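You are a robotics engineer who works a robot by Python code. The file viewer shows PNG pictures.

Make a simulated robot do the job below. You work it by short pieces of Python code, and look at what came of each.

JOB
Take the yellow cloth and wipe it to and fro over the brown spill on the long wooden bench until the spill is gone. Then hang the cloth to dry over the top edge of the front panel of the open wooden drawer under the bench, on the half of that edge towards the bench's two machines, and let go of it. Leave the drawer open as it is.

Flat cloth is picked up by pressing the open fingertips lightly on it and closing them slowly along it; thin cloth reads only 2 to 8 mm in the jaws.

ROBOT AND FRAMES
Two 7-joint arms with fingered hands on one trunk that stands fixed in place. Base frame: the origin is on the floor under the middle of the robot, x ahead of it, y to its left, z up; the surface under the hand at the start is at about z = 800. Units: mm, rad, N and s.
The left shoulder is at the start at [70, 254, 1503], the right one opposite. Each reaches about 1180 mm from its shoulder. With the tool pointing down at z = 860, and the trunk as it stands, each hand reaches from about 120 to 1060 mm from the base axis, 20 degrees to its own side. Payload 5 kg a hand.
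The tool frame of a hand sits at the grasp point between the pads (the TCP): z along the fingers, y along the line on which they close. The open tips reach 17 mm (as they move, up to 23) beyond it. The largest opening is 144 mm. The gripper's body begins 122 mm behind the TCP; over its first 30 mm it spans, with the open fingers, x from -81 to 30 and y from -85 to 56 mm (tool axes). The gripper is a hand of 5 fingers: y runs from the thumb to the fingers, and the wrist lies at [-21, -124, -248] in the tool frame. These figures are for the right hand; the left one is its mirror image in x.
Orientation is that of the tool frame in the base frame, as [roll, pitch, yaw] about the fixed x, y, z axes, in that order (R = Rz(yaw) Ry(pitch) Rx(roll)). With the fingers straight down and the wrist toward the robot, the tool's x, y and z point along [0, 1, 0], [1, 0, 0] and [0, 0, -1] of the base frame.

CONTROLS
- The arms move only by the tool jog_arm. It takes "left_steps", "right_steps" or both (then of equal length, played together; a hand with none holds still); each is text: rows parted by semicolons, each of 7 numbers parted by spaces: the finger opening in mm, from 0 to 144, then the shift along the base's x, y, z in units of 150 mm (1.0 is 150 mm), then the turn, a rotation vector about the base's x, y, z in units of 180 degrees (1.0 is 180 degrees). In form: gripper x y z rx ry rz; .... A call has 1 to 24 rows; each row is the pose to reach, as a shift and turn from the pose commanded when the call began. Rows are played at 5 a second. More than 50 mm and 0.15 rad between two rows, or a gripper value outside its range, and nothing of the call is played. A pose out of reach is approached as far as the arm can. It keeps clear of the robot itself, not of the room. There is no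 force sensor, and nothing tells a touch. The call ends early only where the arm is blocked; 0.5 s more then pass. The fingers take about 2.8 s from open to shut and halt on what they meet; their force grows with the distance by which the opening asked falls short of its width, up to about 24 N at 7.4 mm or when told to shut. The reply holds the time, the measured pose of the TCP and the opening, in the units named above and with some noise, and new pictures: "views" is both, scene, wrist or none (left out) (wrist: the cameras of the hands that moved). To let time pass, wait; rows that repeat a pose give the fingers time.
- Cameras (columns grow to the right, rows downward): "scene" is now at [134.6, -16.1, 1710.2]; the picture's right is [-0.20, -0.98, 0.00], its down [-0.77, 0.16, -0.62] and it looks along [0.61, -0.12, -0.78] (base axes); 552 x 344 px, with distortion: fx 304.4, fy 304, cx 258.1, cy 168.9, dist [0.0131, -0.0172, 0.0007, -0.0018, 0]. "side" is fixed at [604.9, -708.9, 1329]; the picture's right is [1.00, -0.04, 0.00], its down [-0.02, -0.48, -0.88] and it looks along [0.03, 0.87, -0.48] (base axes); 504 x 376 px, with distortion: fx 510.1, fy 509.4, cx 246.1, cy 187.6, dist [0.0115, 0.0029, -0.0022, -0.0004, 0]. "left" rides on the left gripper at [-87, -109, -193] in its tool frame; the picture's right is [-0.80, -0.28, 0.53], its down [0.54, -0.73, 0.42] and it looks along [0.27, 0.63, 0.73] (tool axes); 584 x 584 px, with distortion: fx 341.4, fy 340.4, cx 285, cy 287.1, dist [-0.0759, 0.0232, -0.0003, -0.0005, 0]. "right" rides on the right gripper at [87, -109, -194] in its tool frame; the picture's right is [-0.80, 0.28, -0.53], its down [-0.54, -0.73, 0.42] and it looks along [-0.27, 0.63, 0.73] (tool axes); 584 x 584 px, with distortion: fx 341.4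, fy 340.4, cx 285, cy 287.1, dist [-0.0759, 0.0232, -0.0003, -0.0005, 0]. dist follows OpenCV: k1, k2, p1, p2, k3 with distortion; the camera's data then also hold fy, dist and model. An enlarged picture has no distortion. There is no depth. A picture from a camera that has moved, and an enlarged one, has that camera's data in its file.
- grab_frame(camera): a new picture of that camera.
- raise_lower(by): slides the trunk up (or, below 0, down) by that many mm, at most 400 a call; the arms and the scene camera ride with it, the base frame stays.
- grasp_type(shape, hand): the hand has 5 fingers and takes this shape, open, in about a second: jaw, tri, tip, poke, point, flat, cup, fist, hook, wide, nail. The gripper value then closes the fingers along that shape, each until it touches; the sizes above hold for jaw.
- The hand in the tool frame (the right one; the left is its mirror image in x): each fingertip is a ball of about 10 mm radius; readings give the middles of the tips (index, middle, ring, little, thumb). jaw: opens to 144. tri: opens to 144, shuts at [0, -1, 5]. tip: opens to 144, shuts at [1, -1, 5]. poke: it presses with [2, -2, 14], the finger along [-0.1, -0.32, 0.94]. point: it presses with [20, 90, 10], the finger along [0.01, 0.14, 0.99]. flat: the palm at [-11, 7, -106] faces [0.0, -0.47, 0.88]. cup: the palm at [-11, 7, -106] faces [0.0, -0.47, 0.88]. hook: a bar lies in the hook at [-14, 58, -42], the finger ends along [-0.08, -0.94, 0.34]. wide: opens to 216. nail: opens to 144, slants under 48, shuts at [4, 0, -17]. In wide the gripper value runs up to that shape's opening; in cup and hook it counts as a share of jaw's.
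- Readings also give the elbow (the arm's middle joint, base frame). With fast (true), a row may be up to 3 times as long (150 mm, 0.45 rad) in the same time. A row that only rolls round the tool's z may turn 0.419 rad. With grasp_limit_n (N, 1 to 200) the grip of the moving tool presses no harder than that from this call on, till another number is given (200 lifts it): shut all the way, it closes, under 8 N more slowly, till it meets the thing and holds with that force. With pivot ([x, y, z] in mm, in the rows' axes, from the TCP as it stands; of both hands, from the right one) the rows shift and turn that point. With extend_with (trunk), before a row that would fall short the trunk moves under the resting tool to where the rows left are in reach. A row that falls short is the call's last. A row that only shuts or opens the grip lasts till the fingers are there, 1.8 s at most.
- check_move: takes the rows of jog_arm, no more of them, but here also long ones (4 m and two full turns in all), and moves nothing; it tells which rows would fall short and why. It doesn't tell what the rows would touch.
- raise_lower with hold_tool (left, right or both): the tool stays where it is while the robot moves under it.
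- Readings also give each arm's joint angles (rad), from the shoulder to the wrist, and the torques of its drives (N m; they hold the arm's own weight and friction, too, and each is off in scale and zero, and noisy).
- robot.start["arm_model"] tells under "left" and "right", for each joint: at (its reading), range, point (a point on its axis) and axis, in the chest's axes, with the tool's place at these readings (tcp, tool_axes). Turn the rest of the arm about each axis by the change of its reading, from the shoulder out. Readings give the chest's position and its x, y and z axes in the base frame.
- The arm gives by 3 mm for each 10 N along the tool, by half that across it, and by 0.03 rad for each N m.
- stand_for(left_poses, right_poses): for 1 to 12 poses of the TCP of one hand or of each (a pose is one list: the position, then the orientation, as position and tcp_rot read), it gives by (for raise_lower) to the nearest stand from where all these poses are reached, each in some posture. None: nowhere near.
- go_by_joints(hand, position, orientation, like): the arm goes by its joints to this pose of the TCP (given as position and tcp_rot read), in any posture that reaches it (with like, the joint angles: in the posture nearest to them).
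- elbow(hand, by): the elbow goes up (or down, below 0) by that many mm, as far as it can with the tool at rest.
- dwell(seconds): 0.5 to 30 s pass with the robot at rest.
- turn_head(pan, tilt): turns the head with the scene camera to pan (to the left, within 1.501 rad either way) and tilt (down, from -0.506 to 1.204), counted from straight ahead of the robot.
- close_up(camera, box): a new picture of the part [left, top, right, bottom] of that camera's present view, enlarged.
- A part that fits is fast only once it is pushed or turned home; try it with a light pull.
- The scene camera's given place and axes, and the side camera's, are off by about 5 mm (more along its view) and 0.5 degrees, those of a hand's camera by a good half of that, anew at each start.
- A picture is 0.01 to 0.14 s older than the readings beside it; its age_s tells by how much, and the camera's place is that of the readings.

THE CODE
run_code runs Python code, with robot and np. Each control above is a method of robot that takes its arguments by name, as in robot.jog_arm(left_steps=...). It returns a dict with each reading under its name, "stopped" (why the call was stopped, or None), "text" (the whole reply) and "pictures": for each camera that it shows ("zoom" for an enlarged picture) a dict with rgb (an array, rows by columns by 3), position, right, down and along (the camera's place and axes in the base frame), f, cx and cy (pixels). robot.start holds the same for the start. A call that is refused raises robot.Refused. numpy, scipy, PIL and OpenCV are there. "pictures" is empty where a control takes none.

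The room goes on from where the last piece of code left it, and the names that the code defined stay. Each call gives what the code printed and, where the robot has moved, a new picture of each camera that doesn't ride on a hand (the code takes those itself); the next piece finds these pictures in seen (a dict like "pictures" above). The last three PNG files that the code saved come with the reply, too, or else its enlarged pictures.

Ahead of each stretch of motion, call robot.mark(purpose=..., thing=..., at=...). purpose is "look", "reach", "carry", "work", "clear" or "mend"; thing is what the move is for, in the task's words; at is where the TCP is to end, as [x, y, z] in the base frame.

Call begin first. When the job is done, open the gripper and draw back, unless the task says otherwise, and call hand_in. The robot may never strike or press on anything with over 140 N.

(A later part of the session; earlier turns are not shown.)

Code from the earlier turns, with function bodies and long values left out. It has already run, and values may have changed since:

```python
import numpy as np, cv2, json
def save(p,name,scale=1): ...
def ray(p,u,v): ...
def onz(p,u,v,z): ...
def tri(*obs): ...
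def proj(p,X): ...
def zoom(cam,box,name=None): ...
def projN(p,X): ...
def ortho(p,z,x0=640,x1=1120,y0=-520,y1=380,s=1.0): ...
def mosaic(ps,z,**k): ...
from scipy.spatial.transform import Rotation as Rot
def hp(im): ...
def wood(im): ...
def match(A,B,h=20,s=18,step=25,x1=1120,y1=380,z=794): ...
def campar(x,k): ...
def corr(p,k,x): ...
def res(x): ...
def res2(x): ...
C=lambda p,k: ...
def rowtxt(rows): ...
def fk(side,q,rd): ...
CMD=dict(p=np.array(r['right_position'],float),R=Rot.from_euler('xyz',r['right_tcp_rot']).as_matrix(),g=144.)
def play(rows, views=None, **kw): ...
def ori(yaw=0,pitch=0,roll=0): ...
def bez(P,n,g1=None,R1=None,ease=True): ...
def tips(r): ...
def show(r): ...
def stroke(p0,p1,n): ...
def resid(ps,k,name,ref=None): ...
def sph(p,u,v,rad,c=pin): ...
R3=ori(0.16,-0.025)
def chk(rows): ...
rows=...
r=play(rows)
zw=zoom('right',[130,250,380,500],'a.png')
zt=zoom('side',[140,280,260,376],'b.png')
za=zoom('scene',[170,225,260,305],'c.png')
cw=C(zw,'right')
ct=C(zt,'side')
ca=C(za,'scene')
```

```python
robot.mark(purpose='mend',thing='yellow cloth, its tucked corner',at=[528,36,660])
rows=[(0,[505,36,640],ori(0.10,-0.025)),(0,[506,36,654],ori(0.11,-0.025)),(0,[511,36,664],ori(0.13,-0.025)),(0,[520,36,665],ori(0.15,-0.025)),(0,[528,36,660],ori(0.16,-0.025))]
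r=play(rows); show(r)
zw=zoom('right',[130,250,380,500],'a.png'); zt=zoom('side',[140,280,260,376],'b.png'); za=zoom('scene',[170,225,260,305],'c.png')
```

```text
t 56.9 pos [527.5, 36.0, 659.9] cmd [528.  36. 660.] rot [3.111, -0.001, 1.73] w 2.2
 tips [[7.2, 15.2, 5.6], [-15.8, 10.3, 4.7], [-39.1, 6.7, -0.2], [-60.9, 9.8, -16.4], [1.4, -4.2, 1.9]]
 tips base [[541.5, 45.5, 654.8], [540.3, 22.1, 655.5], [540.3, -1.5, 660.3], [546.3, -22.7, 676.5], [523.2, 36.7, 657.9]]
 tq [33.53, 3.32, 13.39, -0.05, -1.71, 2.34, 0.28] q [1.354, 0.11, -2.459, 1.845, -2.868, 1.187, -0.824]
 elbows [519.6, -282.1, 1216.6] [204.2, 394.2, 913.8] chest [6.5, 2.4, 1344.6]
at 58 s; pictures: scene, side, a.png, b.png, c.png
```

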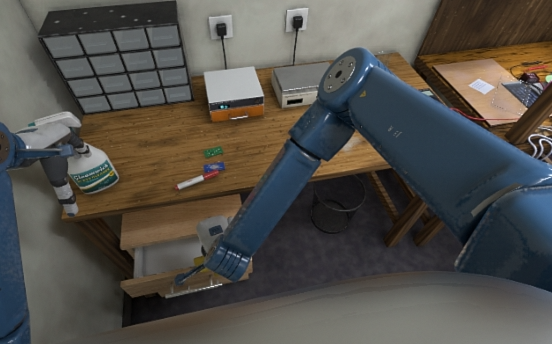

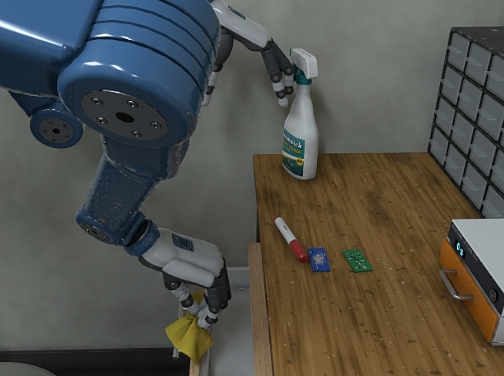

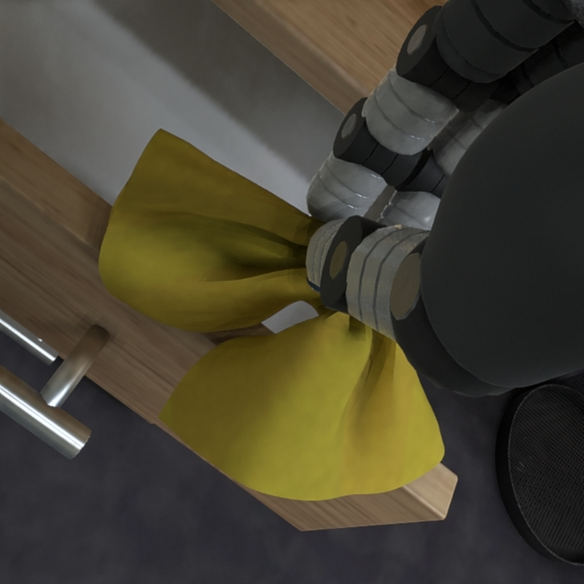

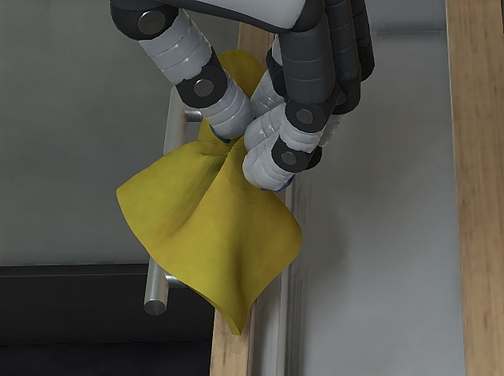

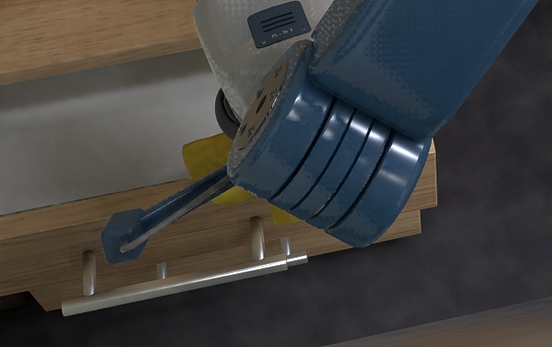

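```python
zw2=zoom('right',[165,320,285,440],'a.png'); za2=zoom('scene',[192,248,232,284],'b.png'); zq=zoom('left',[524,380,584,460],'c.png')
cw=C(zw,'right'); ct=C(zt,'side'); ca=C(za,'scene')
print('lobe far',tri((cw,160,129),(ca,183,145)))
print('lobe near',tri((cw,102,275),(ca,218,203)),tri((cw,165,325),(ca,232,205)))
print('NR',tri((cw,160,418),(ct,117,190)),tri((cw,160,418),(ca,274,222)))
print('FR',sph(ct,238,333,95,np.array([532,38,652.])))
for u,v in [(102,275),(130,305),(165,325),(215,333),(260,322)]:
    print(u,v,[sph(cw,u,v,rad,np.array([523,37,647.]))[1] for rad in (45,60,75)])
```

```text
lobe far (array([534. , 103.2, 636.4]), [0.6, 0.6])
lobe near (array([500.4,  86.6, 602.7]), [0.1, 0.1]) (array([474.7,  71.3, 663.3]), [1.0, 1.0])
NR (array([470.4,  45.5, 606.3]), [5.2, 5.2]) (array([474.5,  48.2, 612. ]), [0.7, 0.7])
FR [array([530., -33., 588.]), array([530., -33., 588.])]
102 275 [array([489.,  88., 630.]), array([489.,  88., 630.]), array([504.,  86., 594.])]
130 305 [array([488.,  77., 629.]), array([496.,  75., 609.]), array([506.,  72., 583.])]
165 325 [array([489.,  65., 629.]), array([503.,  60., 595.]), array([510.,  57., 576.])]
215 333 [array([506.,  47., 606.]), array([514.,  42., 588.]), array([521.,  39., 572.])]
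260 322 [array([520.,  34., 602.]), array([527.,  30., 588.]), array([534.,  26., 574.])]
at 58 s; pictures: a.png, b.png, c.png
```

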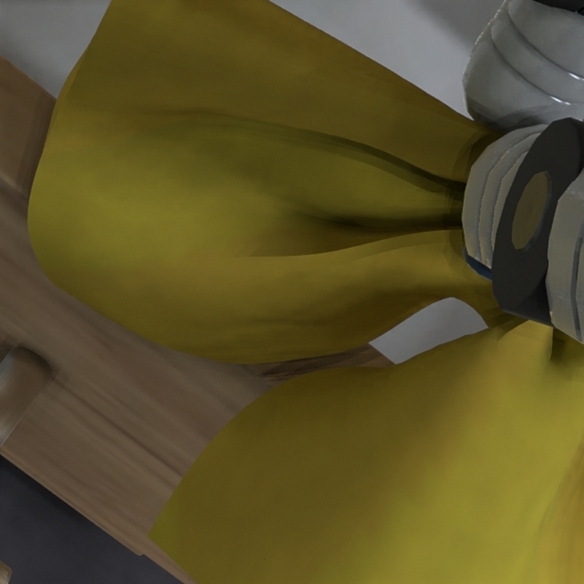

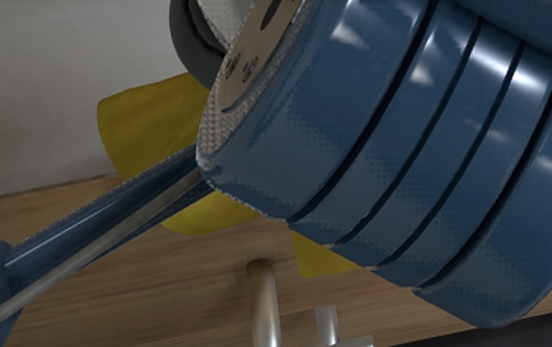

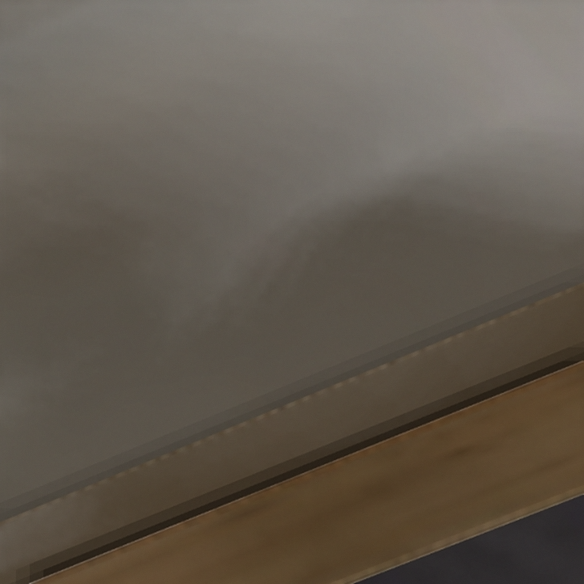

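```python
robot.mark(purpose='mend',thing='yellow cloth, its tucked corner',at=[520,36,674])
rows=[(0,[524,36,667],R3),(0,[520,36,674],R3)]
r=play(rows); show(r)
zw=zoom('right',[130,250,380,500],'a.png'); zt=zoom('side',[140,270,260,366],'b.png'); za=zoom('scene',[170,225,260,305],'c.png')
```

```text
t 58.5 pos [520.5, 35.8, 673.4] cmd [520.  36. 674.] rot [3.111, -0.001, 1.726] w 2.2
 tips [[7.2, 15.2, 5.6], [-15.8, 10.3, 4.7], [-39.1, 6.7, -0.2], [-60.9, 9.8, -16.4], [1.4, -4.2, 1.9]]
 tips base [[534.6, 45.3, 668.3], [533.3, 21.8, 669.0], [533.2, -1.8, 673.8], [539.1, -22.9, 690.0], [516.2, 36.5, 671.4]]
 tq [34.39, 3.3, 13.05, 0.06, -1.49, 2.05, 0.04] q [1.358, 0.131, -2.435, 1.89, -2.868, 1.223, -0.845]
 elbows [519.6, -294.0, 1218.0] [204.2, 394.2, 913.8] chest [6.6, 1.8, 1343.7]
at 60 s; pictures: scene, side, a.png, b.png, c.png
```

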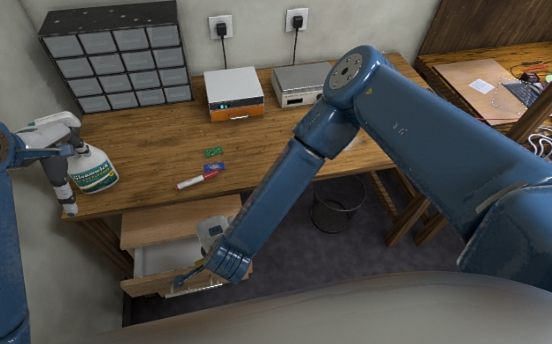

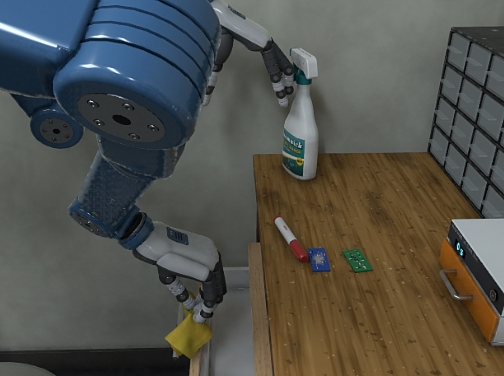

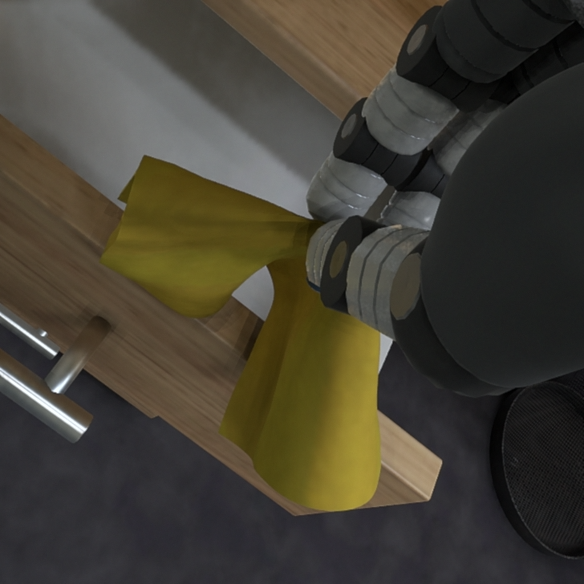

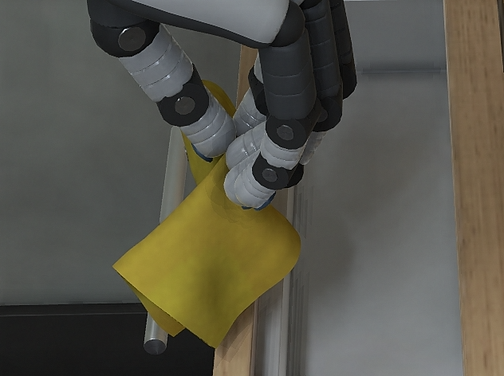

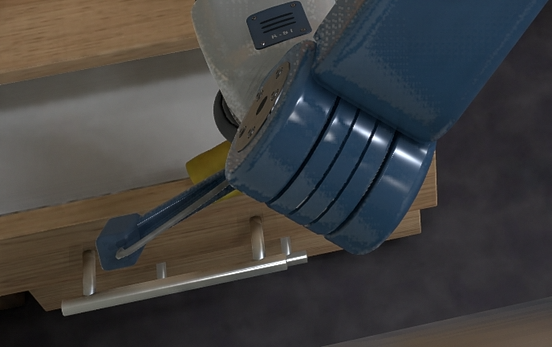

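```python
zw2=zoom('right',[160,300,320,480],'a.png'); zt2=zoom('side',[155,290,235,365],'b.png'); za2=zoom('scene',[192,245,232,281],'c.png')
cw=C(zw,'right'); ct=C(zt,'side'); ca=C(za,'scene')
print('NR?',tri((cw,220,432),(ct,174,336)))
print('right fold',tri((cw,310,508),(ct,112,266)))
print('left lobe',tri((cw,144,155),(ca,186,163)),tri((cw,144,155),(ct,205,80)))
pin=np.array([526,38,664.])
for rad in (85,95,105): print(rad,'FR',sph(ct,217,348,rad,pin),'NR',sph(ct,174,336,rad,pin),'FL',sph(cw,118,198,rad,pin)[1],'lobe',sph(cw,101,261,rad,pin)[1],sph(cw,200,317,rad,pin)[1])
```

```text
NR? (array([493.9,  11.3, 564.2]), [0.5, 0.5])
right fold (array([470.1,  -5.2, 629.1]), [0.2, 0.2])
left lobe (array([513. , 100.6, 654.2]), [0.3, 0.3]) (array([510.3,  99.7, 655.2]), [2.4, 2.4])
85 FR [array([520., -31., 601.]), array([520., -31., 601.])] NR [array([500., -28., 606.]), array([500., -28., 606.])] FL [523.  98. 604.] lobe [503.  88. 599.] [517.  45. 580.]
95 FR [array([522., -42., 613.]), array([519., -19., 589.])] NR [array([503., -46., 625.]), array([498., -10., 587.])] FL [529.  97. 590.] lobe [509.  87. 585.] [522.  43. 569.]
105 FR [array([524., -63., 636.]), array([516.,   2., 566.])] NR [array([505., -63., 644.]), array([495.,   8., 568.])] FL [535.  97. 578.] lobe [514.  87. 572.] [526.  41. 559.]
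at 60 s; pictures: a.png, b.png, c.png
```

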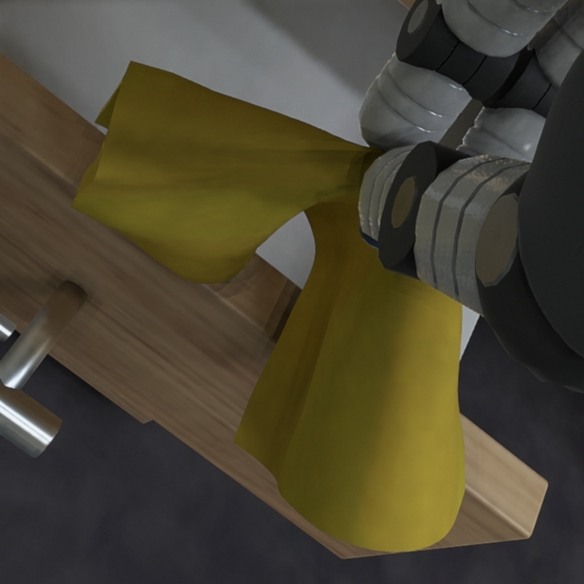

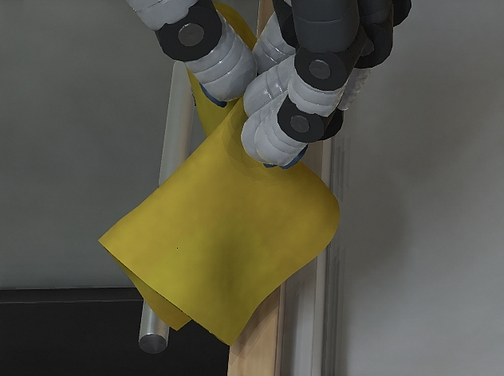

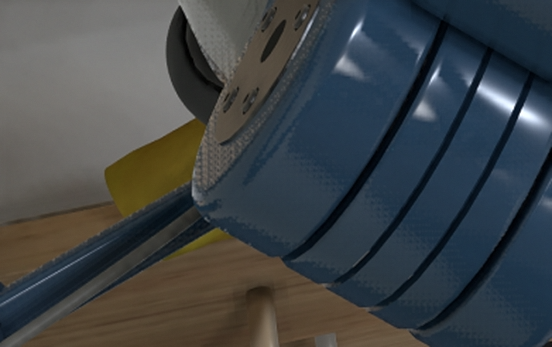

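```python
R4=ori(0.13,-0.025)
way=[([514,36,684],.15),([502,36,696],.14),([489,36,699],.13),([482,36,689],.12),([482,36,673],.11),([488,36,660],.11),([502,36,656],.12),([518,36,656],.13),([533,36,655],.14),([545,36,652],.15),([552,36,646],.15),([554,36,639],.15)]
rows=[(0,p,ori(y,-0.025)) for p,y in way]
chk(rows+[(0,[550,36,615],ori(0.1,-0.025)),(0,[543,36,596],ori(0.05,-0.025))])
```

```text
every row is in reach
right fingertips at the last pose, as now bent (base frame): [[558.0, 44.0, 590.0], [554.0, 20.0, 592.0], [552.0, -3.0, 596.0], [556.0, -25.0, 613.0], [539.0, 36.0, 594.0]]
at 60 s; pictures: scene, side
```

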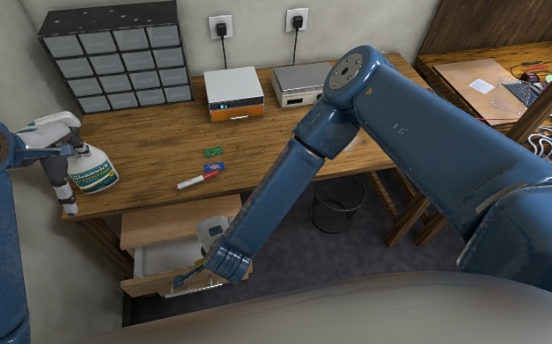

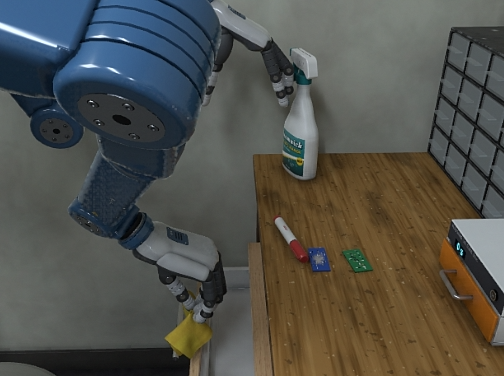

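```python
robot.mark(purpose='carry',thing='yellow cloth',at=[543,36,596])
r=play(rows); show(r)
zw=zoom('right',[130,250,380,500],'a.png'); zt=zoom('side',[150,280,270,376],'b.png'); za=zoom('scene',[170,225,260,305],'c.png')
```

```text
t 62.4 pos [554.8, 33.2, 639.5] cmd [554.  36. 639.] rot [3.114, 0.004, 1.718] w 2.2
 tips [[7.2, 15.2, 5.6], [-15.8, 10.3, 4.7], [-39.1, 6.7, -0.2], [-60.9, 9.8, -16.4], [1.4, -4.2, 1.9]]
 tips base [[568.9, 42.6, 634.3], [567.4, 19.1, 635.1], [567.2, -4.5, 640.0], [573.0, -25.6, 656.4], [550.5, 34.0, 637.5]]
 tq [34.69, 3.46, 13.46, -1.34, -1.89, 2.3, 0.13] q [1.333, 0.106, -2.461, 1.756, -2.861, 1.126, -0.843]
 elbows [517.9, -282.0, 1207.5] [205.3, 389.5, 916.6] chest [5.9, 2.5, 1344.0]
at 64 s; pictures: scene, side, a.png, b.png, c.png
```

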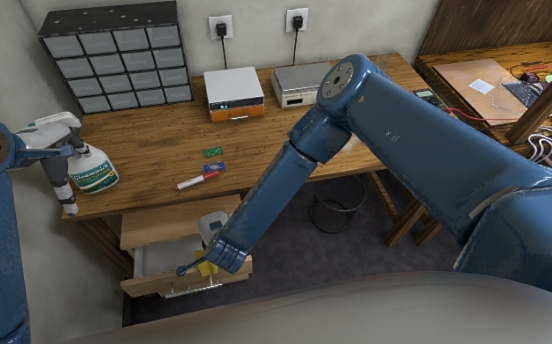

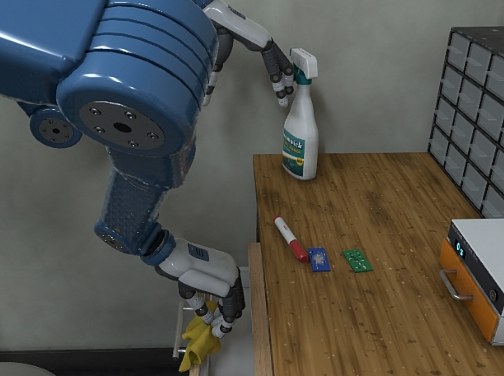

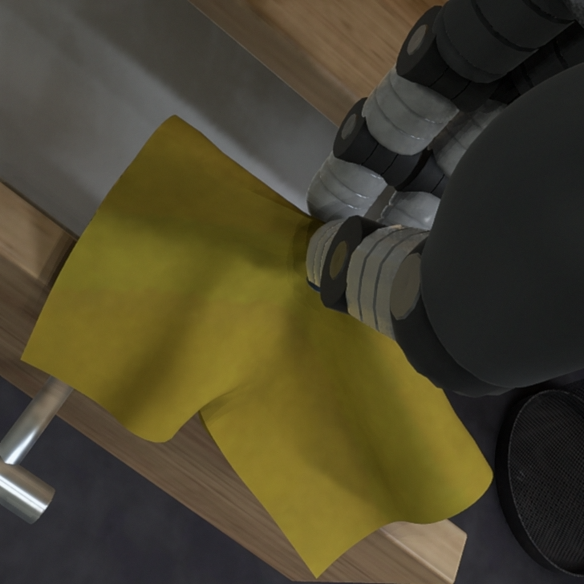

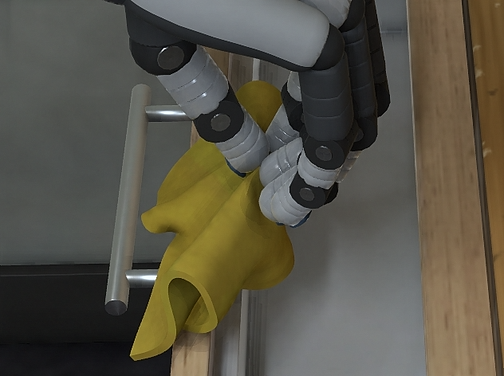

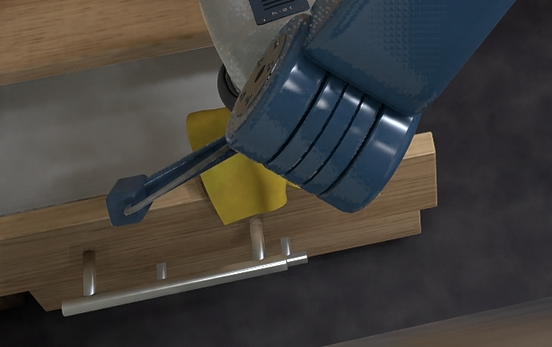

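```python
zt2=zoom('side',[170,325,238,376],'a.png'); zq=zoom('left',[524,370,584,450],'b.png'); za2=zoom('scene',[188,240,238,282],'c.png')
cw=C(zw,'right'); ct=C(zt,'side'); ca=C(za,'scene')
print('NL',tri((cw,22,358),(ca,223,223)))
print('NR',tri((cw,317,577),(ct,131,357)))
print('right roll',tri((cw,440,522),(ct,190,277)))
print('left lobe',tri((cw,175,115),(ca,187,114)))
print('roll bottom',onz(ct,197,333,578).round(),onz(ct,216,320,585).round())
print('far lobe',sph(ct,290,270,60,np.array([560,36,631.])))
```

```text
NL (array([500.9,  89. , 560. ]), [0.4, 0.4])
NR (array([496.1, -29. , 567.5]), [0.1, 0.1])
right roll (array([520.6, -31.6, 619.1]), [6.7, 6.7])
left lobe (array([566.4, 101.8, 617.7]), [0.5, 0.5])
roll bottom [528. -25. 578.] [537. -23. 585.]
far lobe [array([573., -20., 613.]), array([572.,  16., 576.])]
at 69 s; pictures: a.png, b.png, c.png
```

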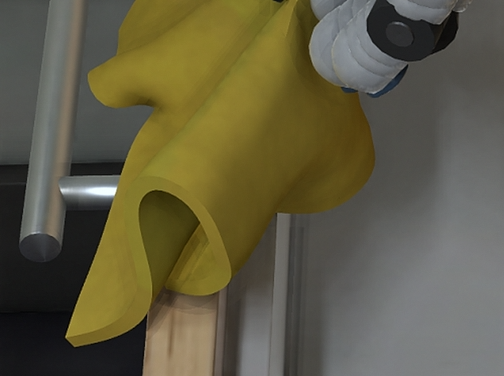

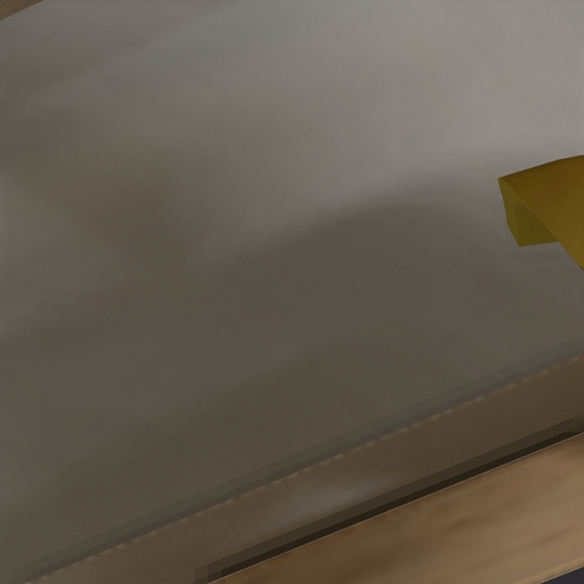

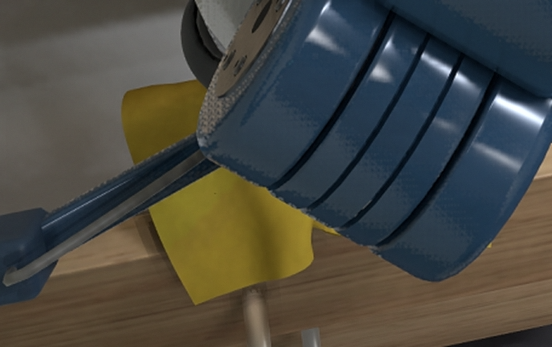

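```python
R5=CMD['R']
rows=[(0,[560,41,642],R5),(0,[568,47,643],R5),(0,[572,50,641],R5)]
r=play(rows); show(r)
zw=zoom('right',[110,270,380,540],'a.png'); zt=zoom('side',[165,300,265,376],'b.png'); za=zoom('scene',[180,230,250,290],'c.png')
```

```text
t 73.6 pos [571.4, 48.0, 638.5] cmd [572.  50. 641.] rot [3.114, 0.003, 1.718] w 2.2
 tips [[7.8, 13.9, 5.9], [-15.8, 10.3, 4.7], [-39.1, 6.7, -0.2], [-60.9, 9.8, -16.4], [1.4, -4.2, 1.9]]
 tips base [[584.2, 57.8, 633.0], [584.0, 33.9, 634.1], [583.8, 10.3, 639.0], [589.6, -10.8, 655.3], [567.1, 48.8, 636.5]]
 tq [34.45, 2.37, 14.18, -0.34, -1.88, 1.87, 0.15] q [1.295, 0.138, -2.374, 1.717, -2.85, 1.119, -0.946]
 elbows [512.3, -293.5, 1188.7] [212.5, 393.2, 914.0] chest [5.8, 1.4, 1342.6]
at 76 s; pictures: scene, side, a.png, b.png, c.png
```

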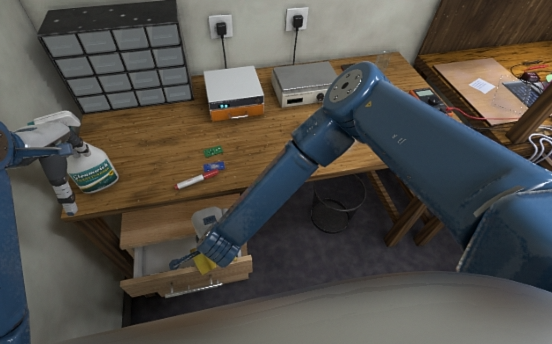

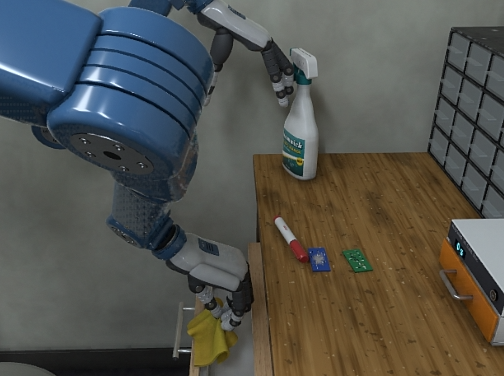

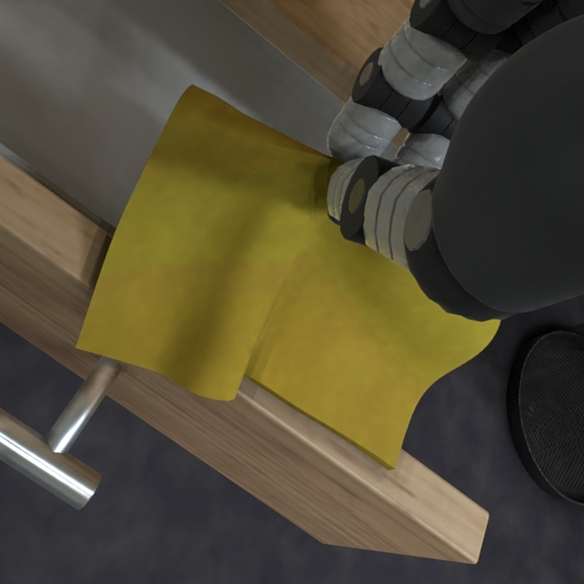

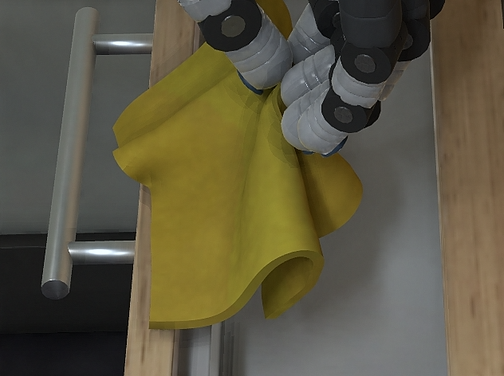

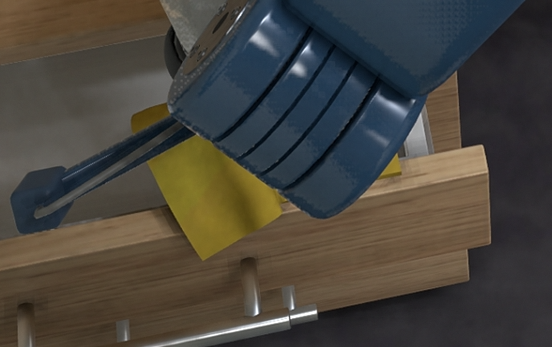

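```python
way=[([573,49,632],.14),([572,46,620],.12),([568,42,609],.09),([561,39,602],.06),([552,37,599],.03),([544,36,598],.01),([540,36,598],0)]
rows=[(0,p,ori(y,-0.025)) for p,y in way]
r=play(rows); show(r)
zw=zoom('right',[110,270,400,560],'a.png'); zt=zoom('side',[155,300,255,376],'b.png'); za=zoom('scene',[180,235,250,295],'c.png')
```

```text
t 80.8 pos [539.2, 35.1, 596.1] cmd [540.  36. 598.] rot [3.113, -0.001, 1.569] w 2.2
 tips [[7.8, 13.9, 5.9], [-15.8, 10.3, 4.7], [-39.1, 6.7, -0.2], [-60.9, 9.8, -16.4], [0.8, -5.1, 1.6]]
 tips base [[553.3, 42.9, 590.6], [549.6, 19.3, 591.7], [545.8, -4.0, 596.5], [548.4, -25.8, 612.7], [534.1, 35.9, 594.4]]
 tq [31.98, 2.59, 13.31, -0.43, -1.56, 2.16, -0.02] q [1.189, 0.117, -2.381, 1.665, -2.861, 1.225, -0.824]
 elbows [491.5, -283.3, 1145.2] [209.7, 391.2, 915.9] chest [6.8, 1.8, 1342.5]
at 81 s; pictures: scene, side, a.png, b.png, c.png
```

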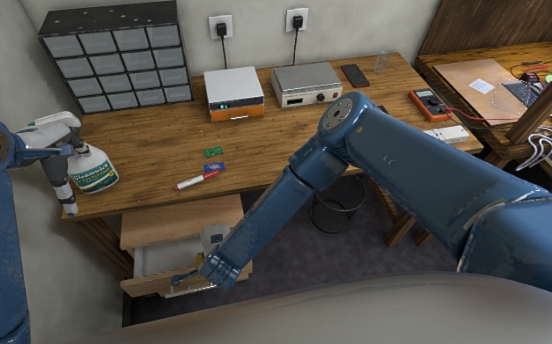

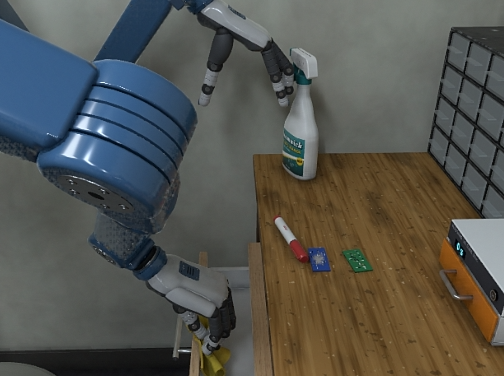

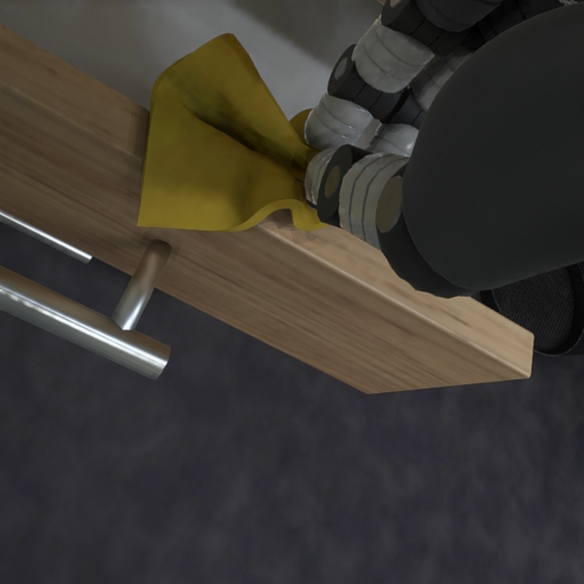

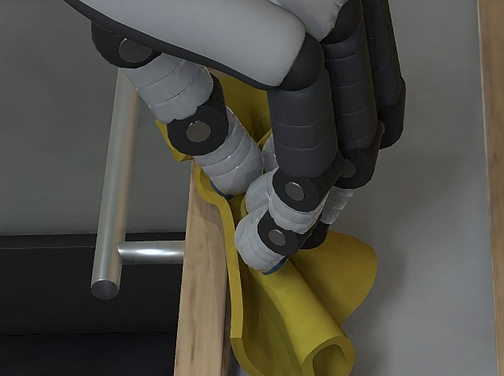

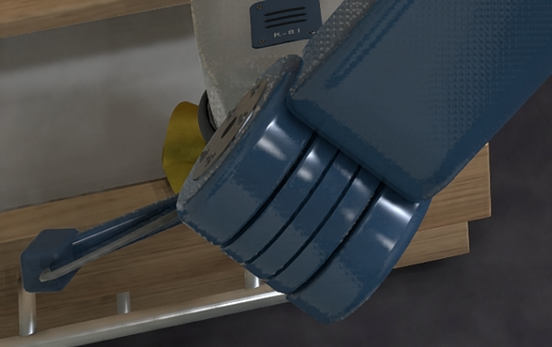

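```python
robot.mark(purpose='mend',thing='yellow cloth, to drape it again',at=[540,36,705])
way=[([542,36,608],.01),([545,36,628],.04),([546,36,653],.07),([545,36,678],.10),([542,36,696],.12),([540,36,705],.13)]
rows=[(0,p,ori(y,-0.025)) for p,y in way]
r=play(rows); show(r)
zw=zoom('right',[130,270,380,520],'a.png'); zt=zoom('side',[155,265,275,365],'b.png'); za=zoom('scene',[170,215,260,295],'c.png')
```

```text
t 82.7 pos [540.6, 34.0, 703.7] cmd [540.  36. 705.] rot [3.113, 0.004, 1.702] w 2.2
 tips [[7.8, 13.9, 5.9], [-15.8, 10.3, 4.7], [-39.1, 6.7, -0.2], [-60.9, 9.8, -16.4], [0.7, -3.9, 1.8]]
 tips base [[553.5, 43.6, 698.2], [553.0, 19.7, 699.4], [552.3, -3.9, 704.2], [557.8, -25.1, 720.6], [536.7, 34.2, 701.8]]
 tq [33.39, 3.86, 16.0, 2.17, -2.07, 1.59, 0.04] q [1.307, 0.253, -2.265, 1.92, -2.852, 1.271, -1.028]
 elbows [508.6, -346.5, 1204.6] [209.7, 391.2, 915.9] chest [6.7, 1.4, 1342.4]
at 85 s; pictures: scene, side, a.png, b.png, c.png
```

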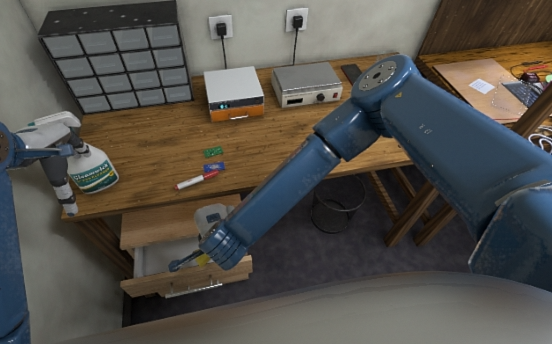

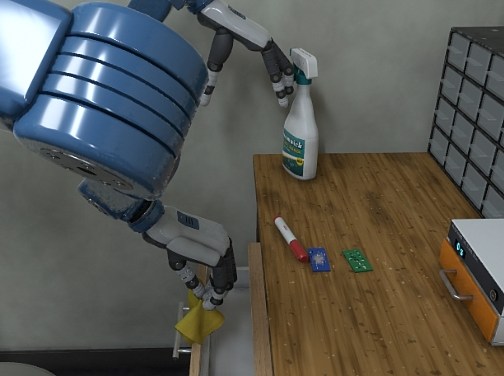

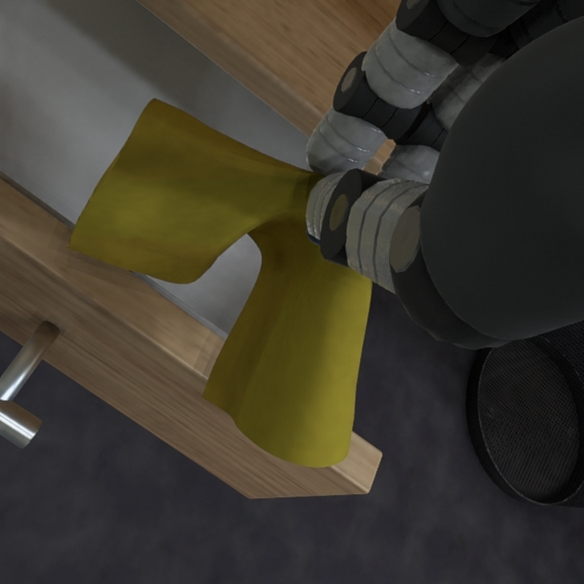

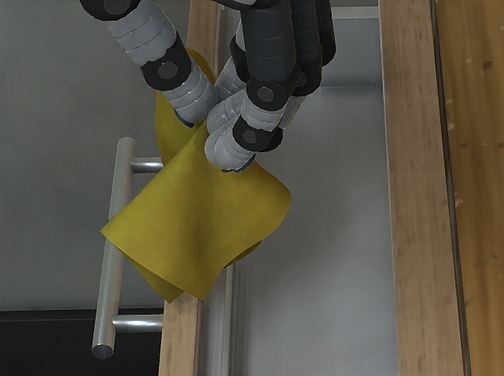

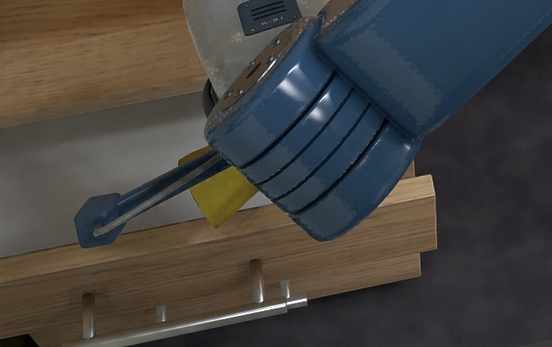

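```python
cw=C(zw,'right'); ct=C(zt,'side'); ca=C(za,'scene')
pin=np.array([545,38,694.])
NL=tri((cw,70,246),(ca,216,227)); NR=tri((cw,203,394),(ct,169,302)); RF=tri((cw,300,464),(ct,100,232)); LL=tri((cw,155,99),(ca,178,162))
for n,X in dict(NL=NL,NR=NR,RF=RF,LL=LL).items(): print(n,X,np.linalg.norm(X[0]-pin).round())
for rad in (85,92,100): print(rad,'FR',sph(ct,203,299,rad,pin))
o,d=ray(ct,203,299)
for z in (640,630,620,610,600): 
    X=o+d*(z-o[2])/d[2]; print(X.round(),np.linalg.norm(X-pin).round(),np.linalg.norm(X-RF[0]).round())
print('NR-RF',np.linalg.norm(NR[0]-RF[0]))
zq=zoom('left',[524,370,584,450],'a.png'); zt2=zoom('side',[168,290,238,352],'b.png')
```

```text
NL (array([520.6,  87.1, 592.7]), [2.0, 2.0]) 115.0
NR (array([514.4,  12.8, 587.1]), [6.3, 6.3]) 114.0
RF (array([489.3,  -5.4, 655.8]), [2.0, 2.0]) 80.0
LL (array([523.1,  97.8, 709.3]), [2.6, 2.6]) 65.0
85 FR [array([541., -26., 632.]), array([541., -26., 632.])]
92 FR [array([543., -41., 647.]), array([540., -11., 616.])]
100 FR [array([544., -57., 664.]), array([539.,   5., 600.])]
[542. -34. 640.] 90.0 62.0
[541. -24. 630.] 89.0 61.0
[540. -15. 620.] 91.0 63.0
[540.  -5. 610.] 94.0 68.0
[539.   5. 600.] 100.0 75.0
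NR-RF 75.37201072016049
at 87 s; pictures: a.png, b.png
```

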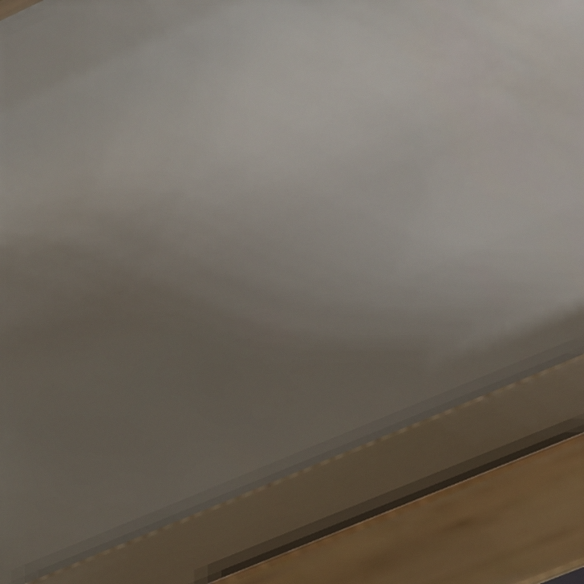

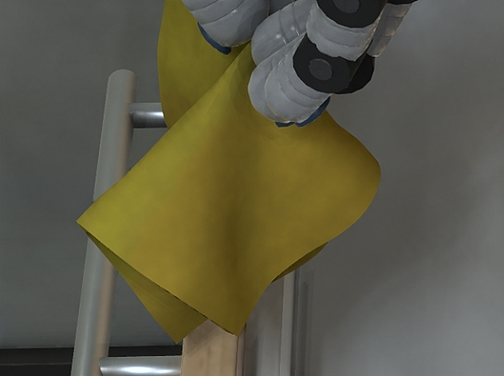

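```python
def ori2(yaw,tilt=-0.025): return Rot.from_euler('z',yaw).as_matrix()@ori(0,tilt)
R6=ori2(-1.35)
rows=bez([[535,50,708],[520,85,706],[518,103,692]],14,R1=R6)
print([round(float(np.linalg.norm(Rot.from_matrix(b[2]@a[2].T).as_rotvec())),3) for a,b in zip(rows[:-1],rows[1:])])
chk(rows+[(0,[518,103,668],R6),(0,[520,15,635],R6),(0,[521,15,597],R6),(50,[521,15,597],R6),(50,[521,15,700],R6)])
```

```text
[0.082, 0.123, 0.123, 0.123, 0.123, 0.123, 0.123, 0.123, 0.123, 0.123, 0.123, 0.082, 0.041]
every row is in reach
right fingertips at the last pose, as now bent (base frame): [[532.0, 2.0, 694.0], [508.0, 1.0, 696.0], [485.0, -1.0, 700.0], [464.0, -8.0, 717.0], [521.0, 18.0, 698.0]]
at 87 s; pictures: scene, side
```

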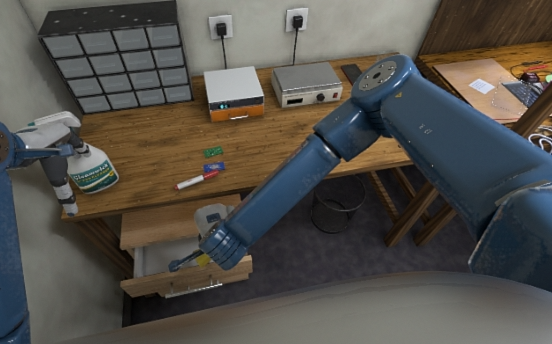

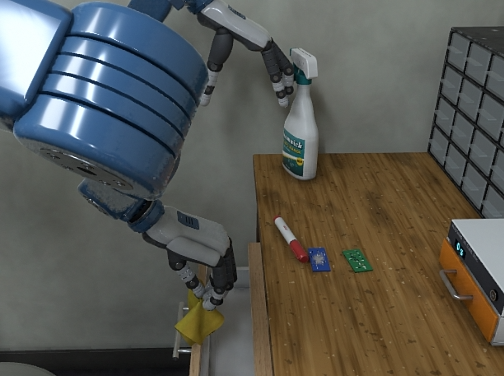

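```python
robot.mark(purpose='carry',thing='yellow cloth',at=[521,15,597])
rows=bez([[535,50,708],[520,85,708],[518,103,698]],14,R1=R6)
r=play(rows); show(r)
zw=zoom('right',[130,270,380,520],'a.png'); zt=zoom('side',[140,255,270,355],'b.png'); zq=zoom('left',[464,380,584,500],'c.png')
```

```text
t 90.0 pos [517.5, 101.1, 697.3] cmd [518. 103. 698.] rot [3.112, -0.001, 0.221] w 2.8
 tips [[7.8, 13.9, 5.9], [-16.1, 11.2, 4.6], [-39.1, 6.7, -0.2], [-60.9, 9.8, -16.4], [-1.1, -3.7, 2.1]]
 tips base [[528.2, 89.1, 691.8], [504.3, 86.5, 693.0], [480.8, 86.0, 697.7], [460.1, 78.7, 713.9], [515.6, 104.4, 695.1]]
 tq [30.9, -5.64, 14.3, 3.34, -0.76, 2.88, 0.23] q [0.946, -0.058, -1.775, 1.396, -2.316, 1.997, -0.213]
 elbows [440.3, -190.6, 1062.7] [210.9, 389.3, 919.4] chest [5.1, 3.0, 1341.5]
at 92 s; pictures: scene, side, a.png, b.png, c.png
```

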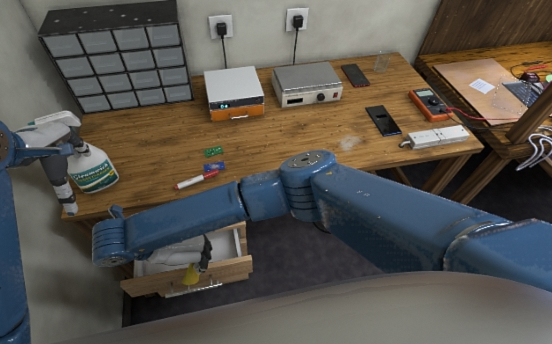

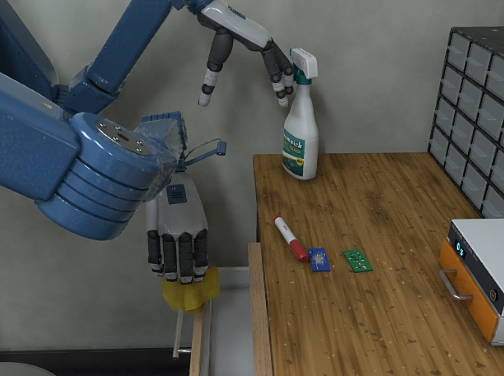

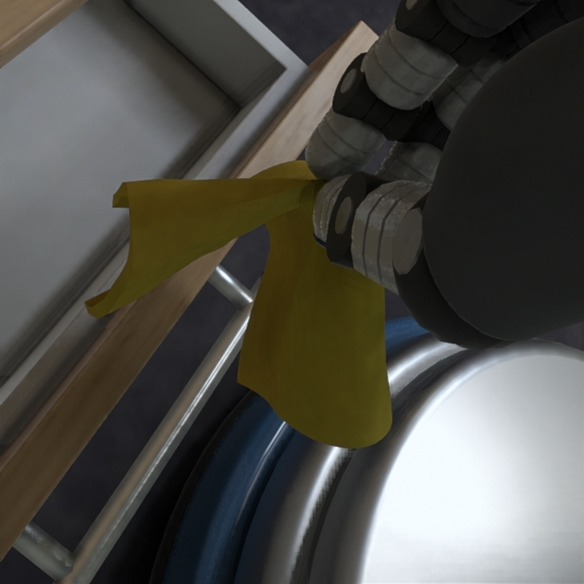

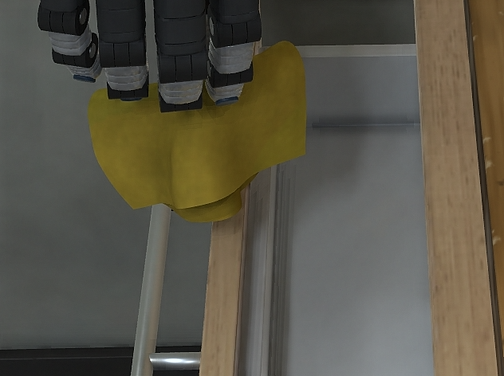

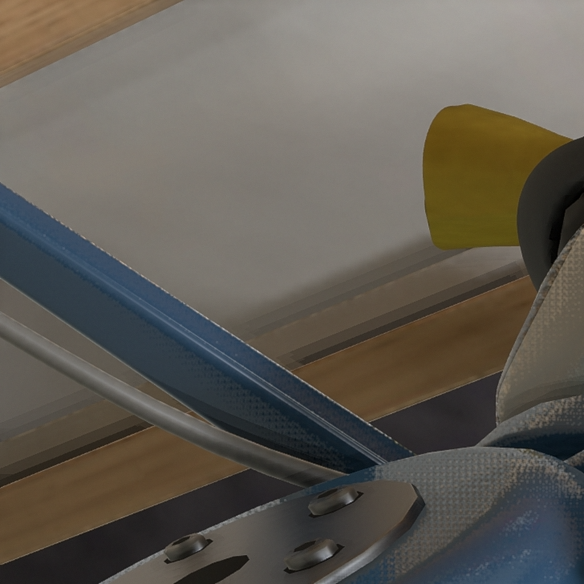

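```python
cw=C(zw,'right'); ct=C(zt,'side'); cq=C(zq,'left')
pin=np.array([521,97,688.])
for rad in (80,87,94): print(rad,'pleat',sph(ct,207,222,rad,pin)[1],sph(ct,240,208,rad,pin)[1],sph(ct,172,210,rad,pin)[1])
print('FL',tri((cw,113,207),(ct,306,155)),'NL',tri((cw,87,303),(cq,437,246)))
for rad in (60,66): print('far edge',sph(ct,190,208,rad,pin))
print('FR',sph(ct,133,209,99,pin),'NR',sph(cw,238,380,114,pin)[1])
za=zoom('scene',[165,235,235,300],'a.png')
```

```text
80 pleat [518.  77. 611.] [535.  89. 610.] [499.  85. 612.]
87 pleat [517.  87. 602.] [534.  97. 602.] [497.  94. 604.]
94 pleat [516.  95. 594.] [534. 105. 595.] [496. 102. 597.]
FL (array([570.3, 120.7, 618.4]), [0.1, 0.1]) NL (array([550. , 146.1, 596.6]), [4.2, 4.2])
far edge [array([512.,  54., 642.]), array([512.,  54., 642.])]
far edge [array([513.,  42., 653.]), array([510.,  66., 630.])]
FR [array([490.,   3., 688.]), array([475., 100., 600.])] NR [487. 125. 583.]
at 96 s; pictures: a.png
```

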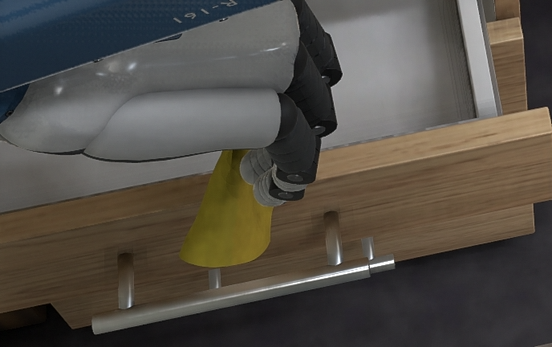

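```python
way=[[521,108,690],[523,113,678],[524,111,668],[524,98,667],[524,80,664],[524,62,657],[524,46,647],[524,34,635],[524,27,624]]
rows=[(0,p,R6) for p in way]
r=play(rows); show(r)
zw=zoom('right',[110,250,380,520],'a.png'); zt=zoom('side',[140,280,268,376],'b.png'); za=zoom('scene',[175,235,255,300],'c.png')
```

```text
t 101.1 pos [522.6, 27.2, 622.1] cmd [524.  27. 624.] rot [3.112, -0.001, 0.223] w 2.8
 tips [[7.8, 13.9, 5.9], [-16.1, 11.2, 4.6], [-39.1, 6.7, -0.2], [-60.9, 9.8, -16.4], [-1.1, -3.7, 2.1]]
 tips base [[533.3, 15.2, 616.6], [509.4, 12.6, 617.8], [485.9, 12.0, 622.5], [465.3, 4.6, 638.7], [520.7, 30.5, 619.9]]
 tq [32.18, -2.91, 14.09, 2.7, -0.57, 3.14, 0.06] q [0.969, 0.035, -1.939, 1.388, -2.281, 1.806, -0.183]
 elbows [449.4, -237.3, 1068.0] [209.5, 392.1, 918.1] chest [6.3, 1.6, 1341.8]
at 103 s; pictures: scene, side, a.png, b.png, c.png
```

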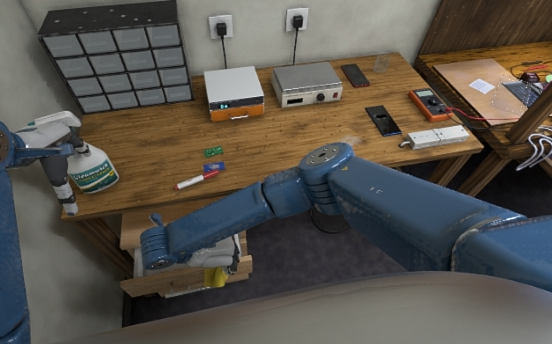

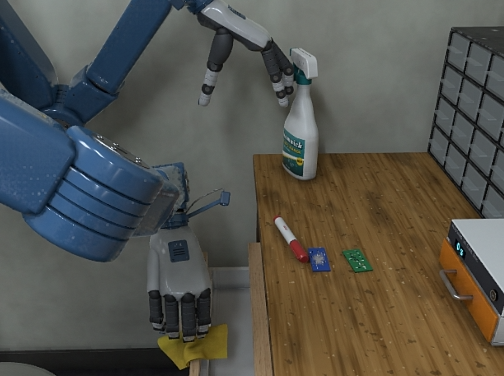

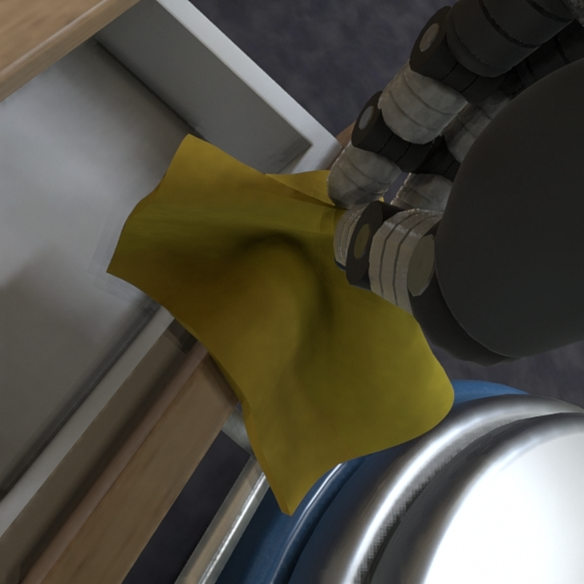

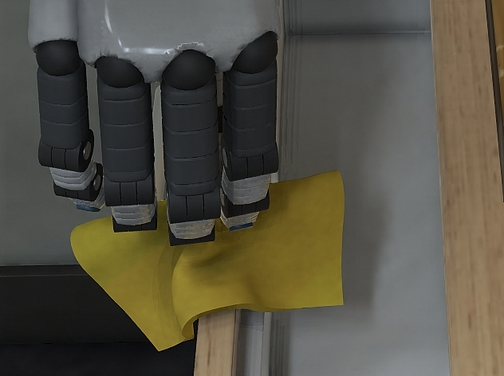

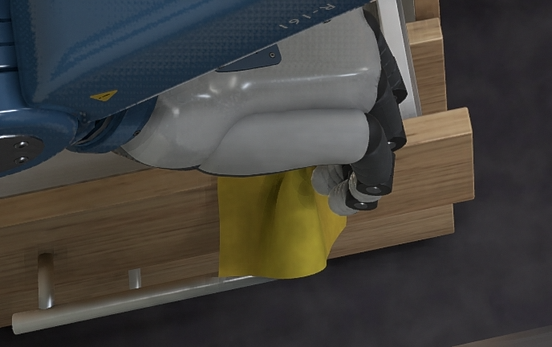

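```python
cw=C(zw,'right'); ct=C(zt,'side'); ca=C(za,'scene')
pin=np.array([526,23,613.])
FL=tri((cw,188,134),(ct,343,304)); NL=tri((cw,107,270),(ct,341,171)); NR=tri((cw,290,515),(ca,219,276)); RF=tri((cw,452,405),(ct,72,235),(ca,322,272))
print('FL',FL,'NL',NL,'NR',NR,'RF',RF)
a=onz(cw,176,320,580); b=onz(cw,205,350,580); print('near edge on top',a.round(),b.round(),np.linalg.norm(NL[0]-a),np.linalg.norm(NR[0]-b))
print('far edge on top',onz(ct,235,308,580).round(),'FR',sph(ct,160,351,99,pin))
```

```text
FL (array([590.2,  10.5, 557.8]), [3.9, 3.9]) NL (array([583.6,  78.1, 582. ]), [1.9, 1.9]) NR (array([473.7,  87.9, 541.6]), [1.3, 1.3]) RF (array([451.2,  31.1, 581.8]), [3.8, 4.3, 5.1])
near edge on top [555.  75. 580.] [542.  76. 580.] 28.676739759305445 79.14779654329702
far edge on top [534. -11. 580.] FR [array([506., -74., 621.]), array([492.,  17., 520.])]
at 103 s; pictures: none, as the robot has not moved
```

```python
way=[[525,24,616],[527,21,608],[528,20,602]]
rows=[(0,p,R6) for p in way]
r=play(rows); show(r)
zw=zoom('right',[110,250,380,520],'a.png'); zt=zoom('side',[140,280,268,376],'b.png'); za=zoom('scene',[175,235,255,300],'c.png')
```

```text
t 107.6 pos [528.6, 19.2, 600.2] cmd [528.  20. 602.] rot [3.112, -0.001, 0.223] w 2.8
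 tips [[7.8, 13.9, 5.9], [-16.1, 11.2, 4.6], [-39.1, 6.7, -0.2], [-60.9, 9.8, -16.4], [-1.1, -3.7, 2.1]]
 tips base [[539.3, 7.2, 594.7], [515.4, 4.6, 595.9], [491.9, 4.0, 600.6], [471.3, -3.4, 616.8], [526.7, 22.5, 598.0]]
 tq [31.16, -2.99, 12.97, 0.71, -0.59, 2.9, 0.09] q [0.951, 0.03, -1.957, 1.332, -2.295, 1.763, -0.202]
 elbows [447.5, -234.5, 1059.4] [209.5, 392.1, 918.1] chest [6.2, 1.5, 1341.8]
at 110 s; pictures: scene, side, a.png, b.png, c.png
```

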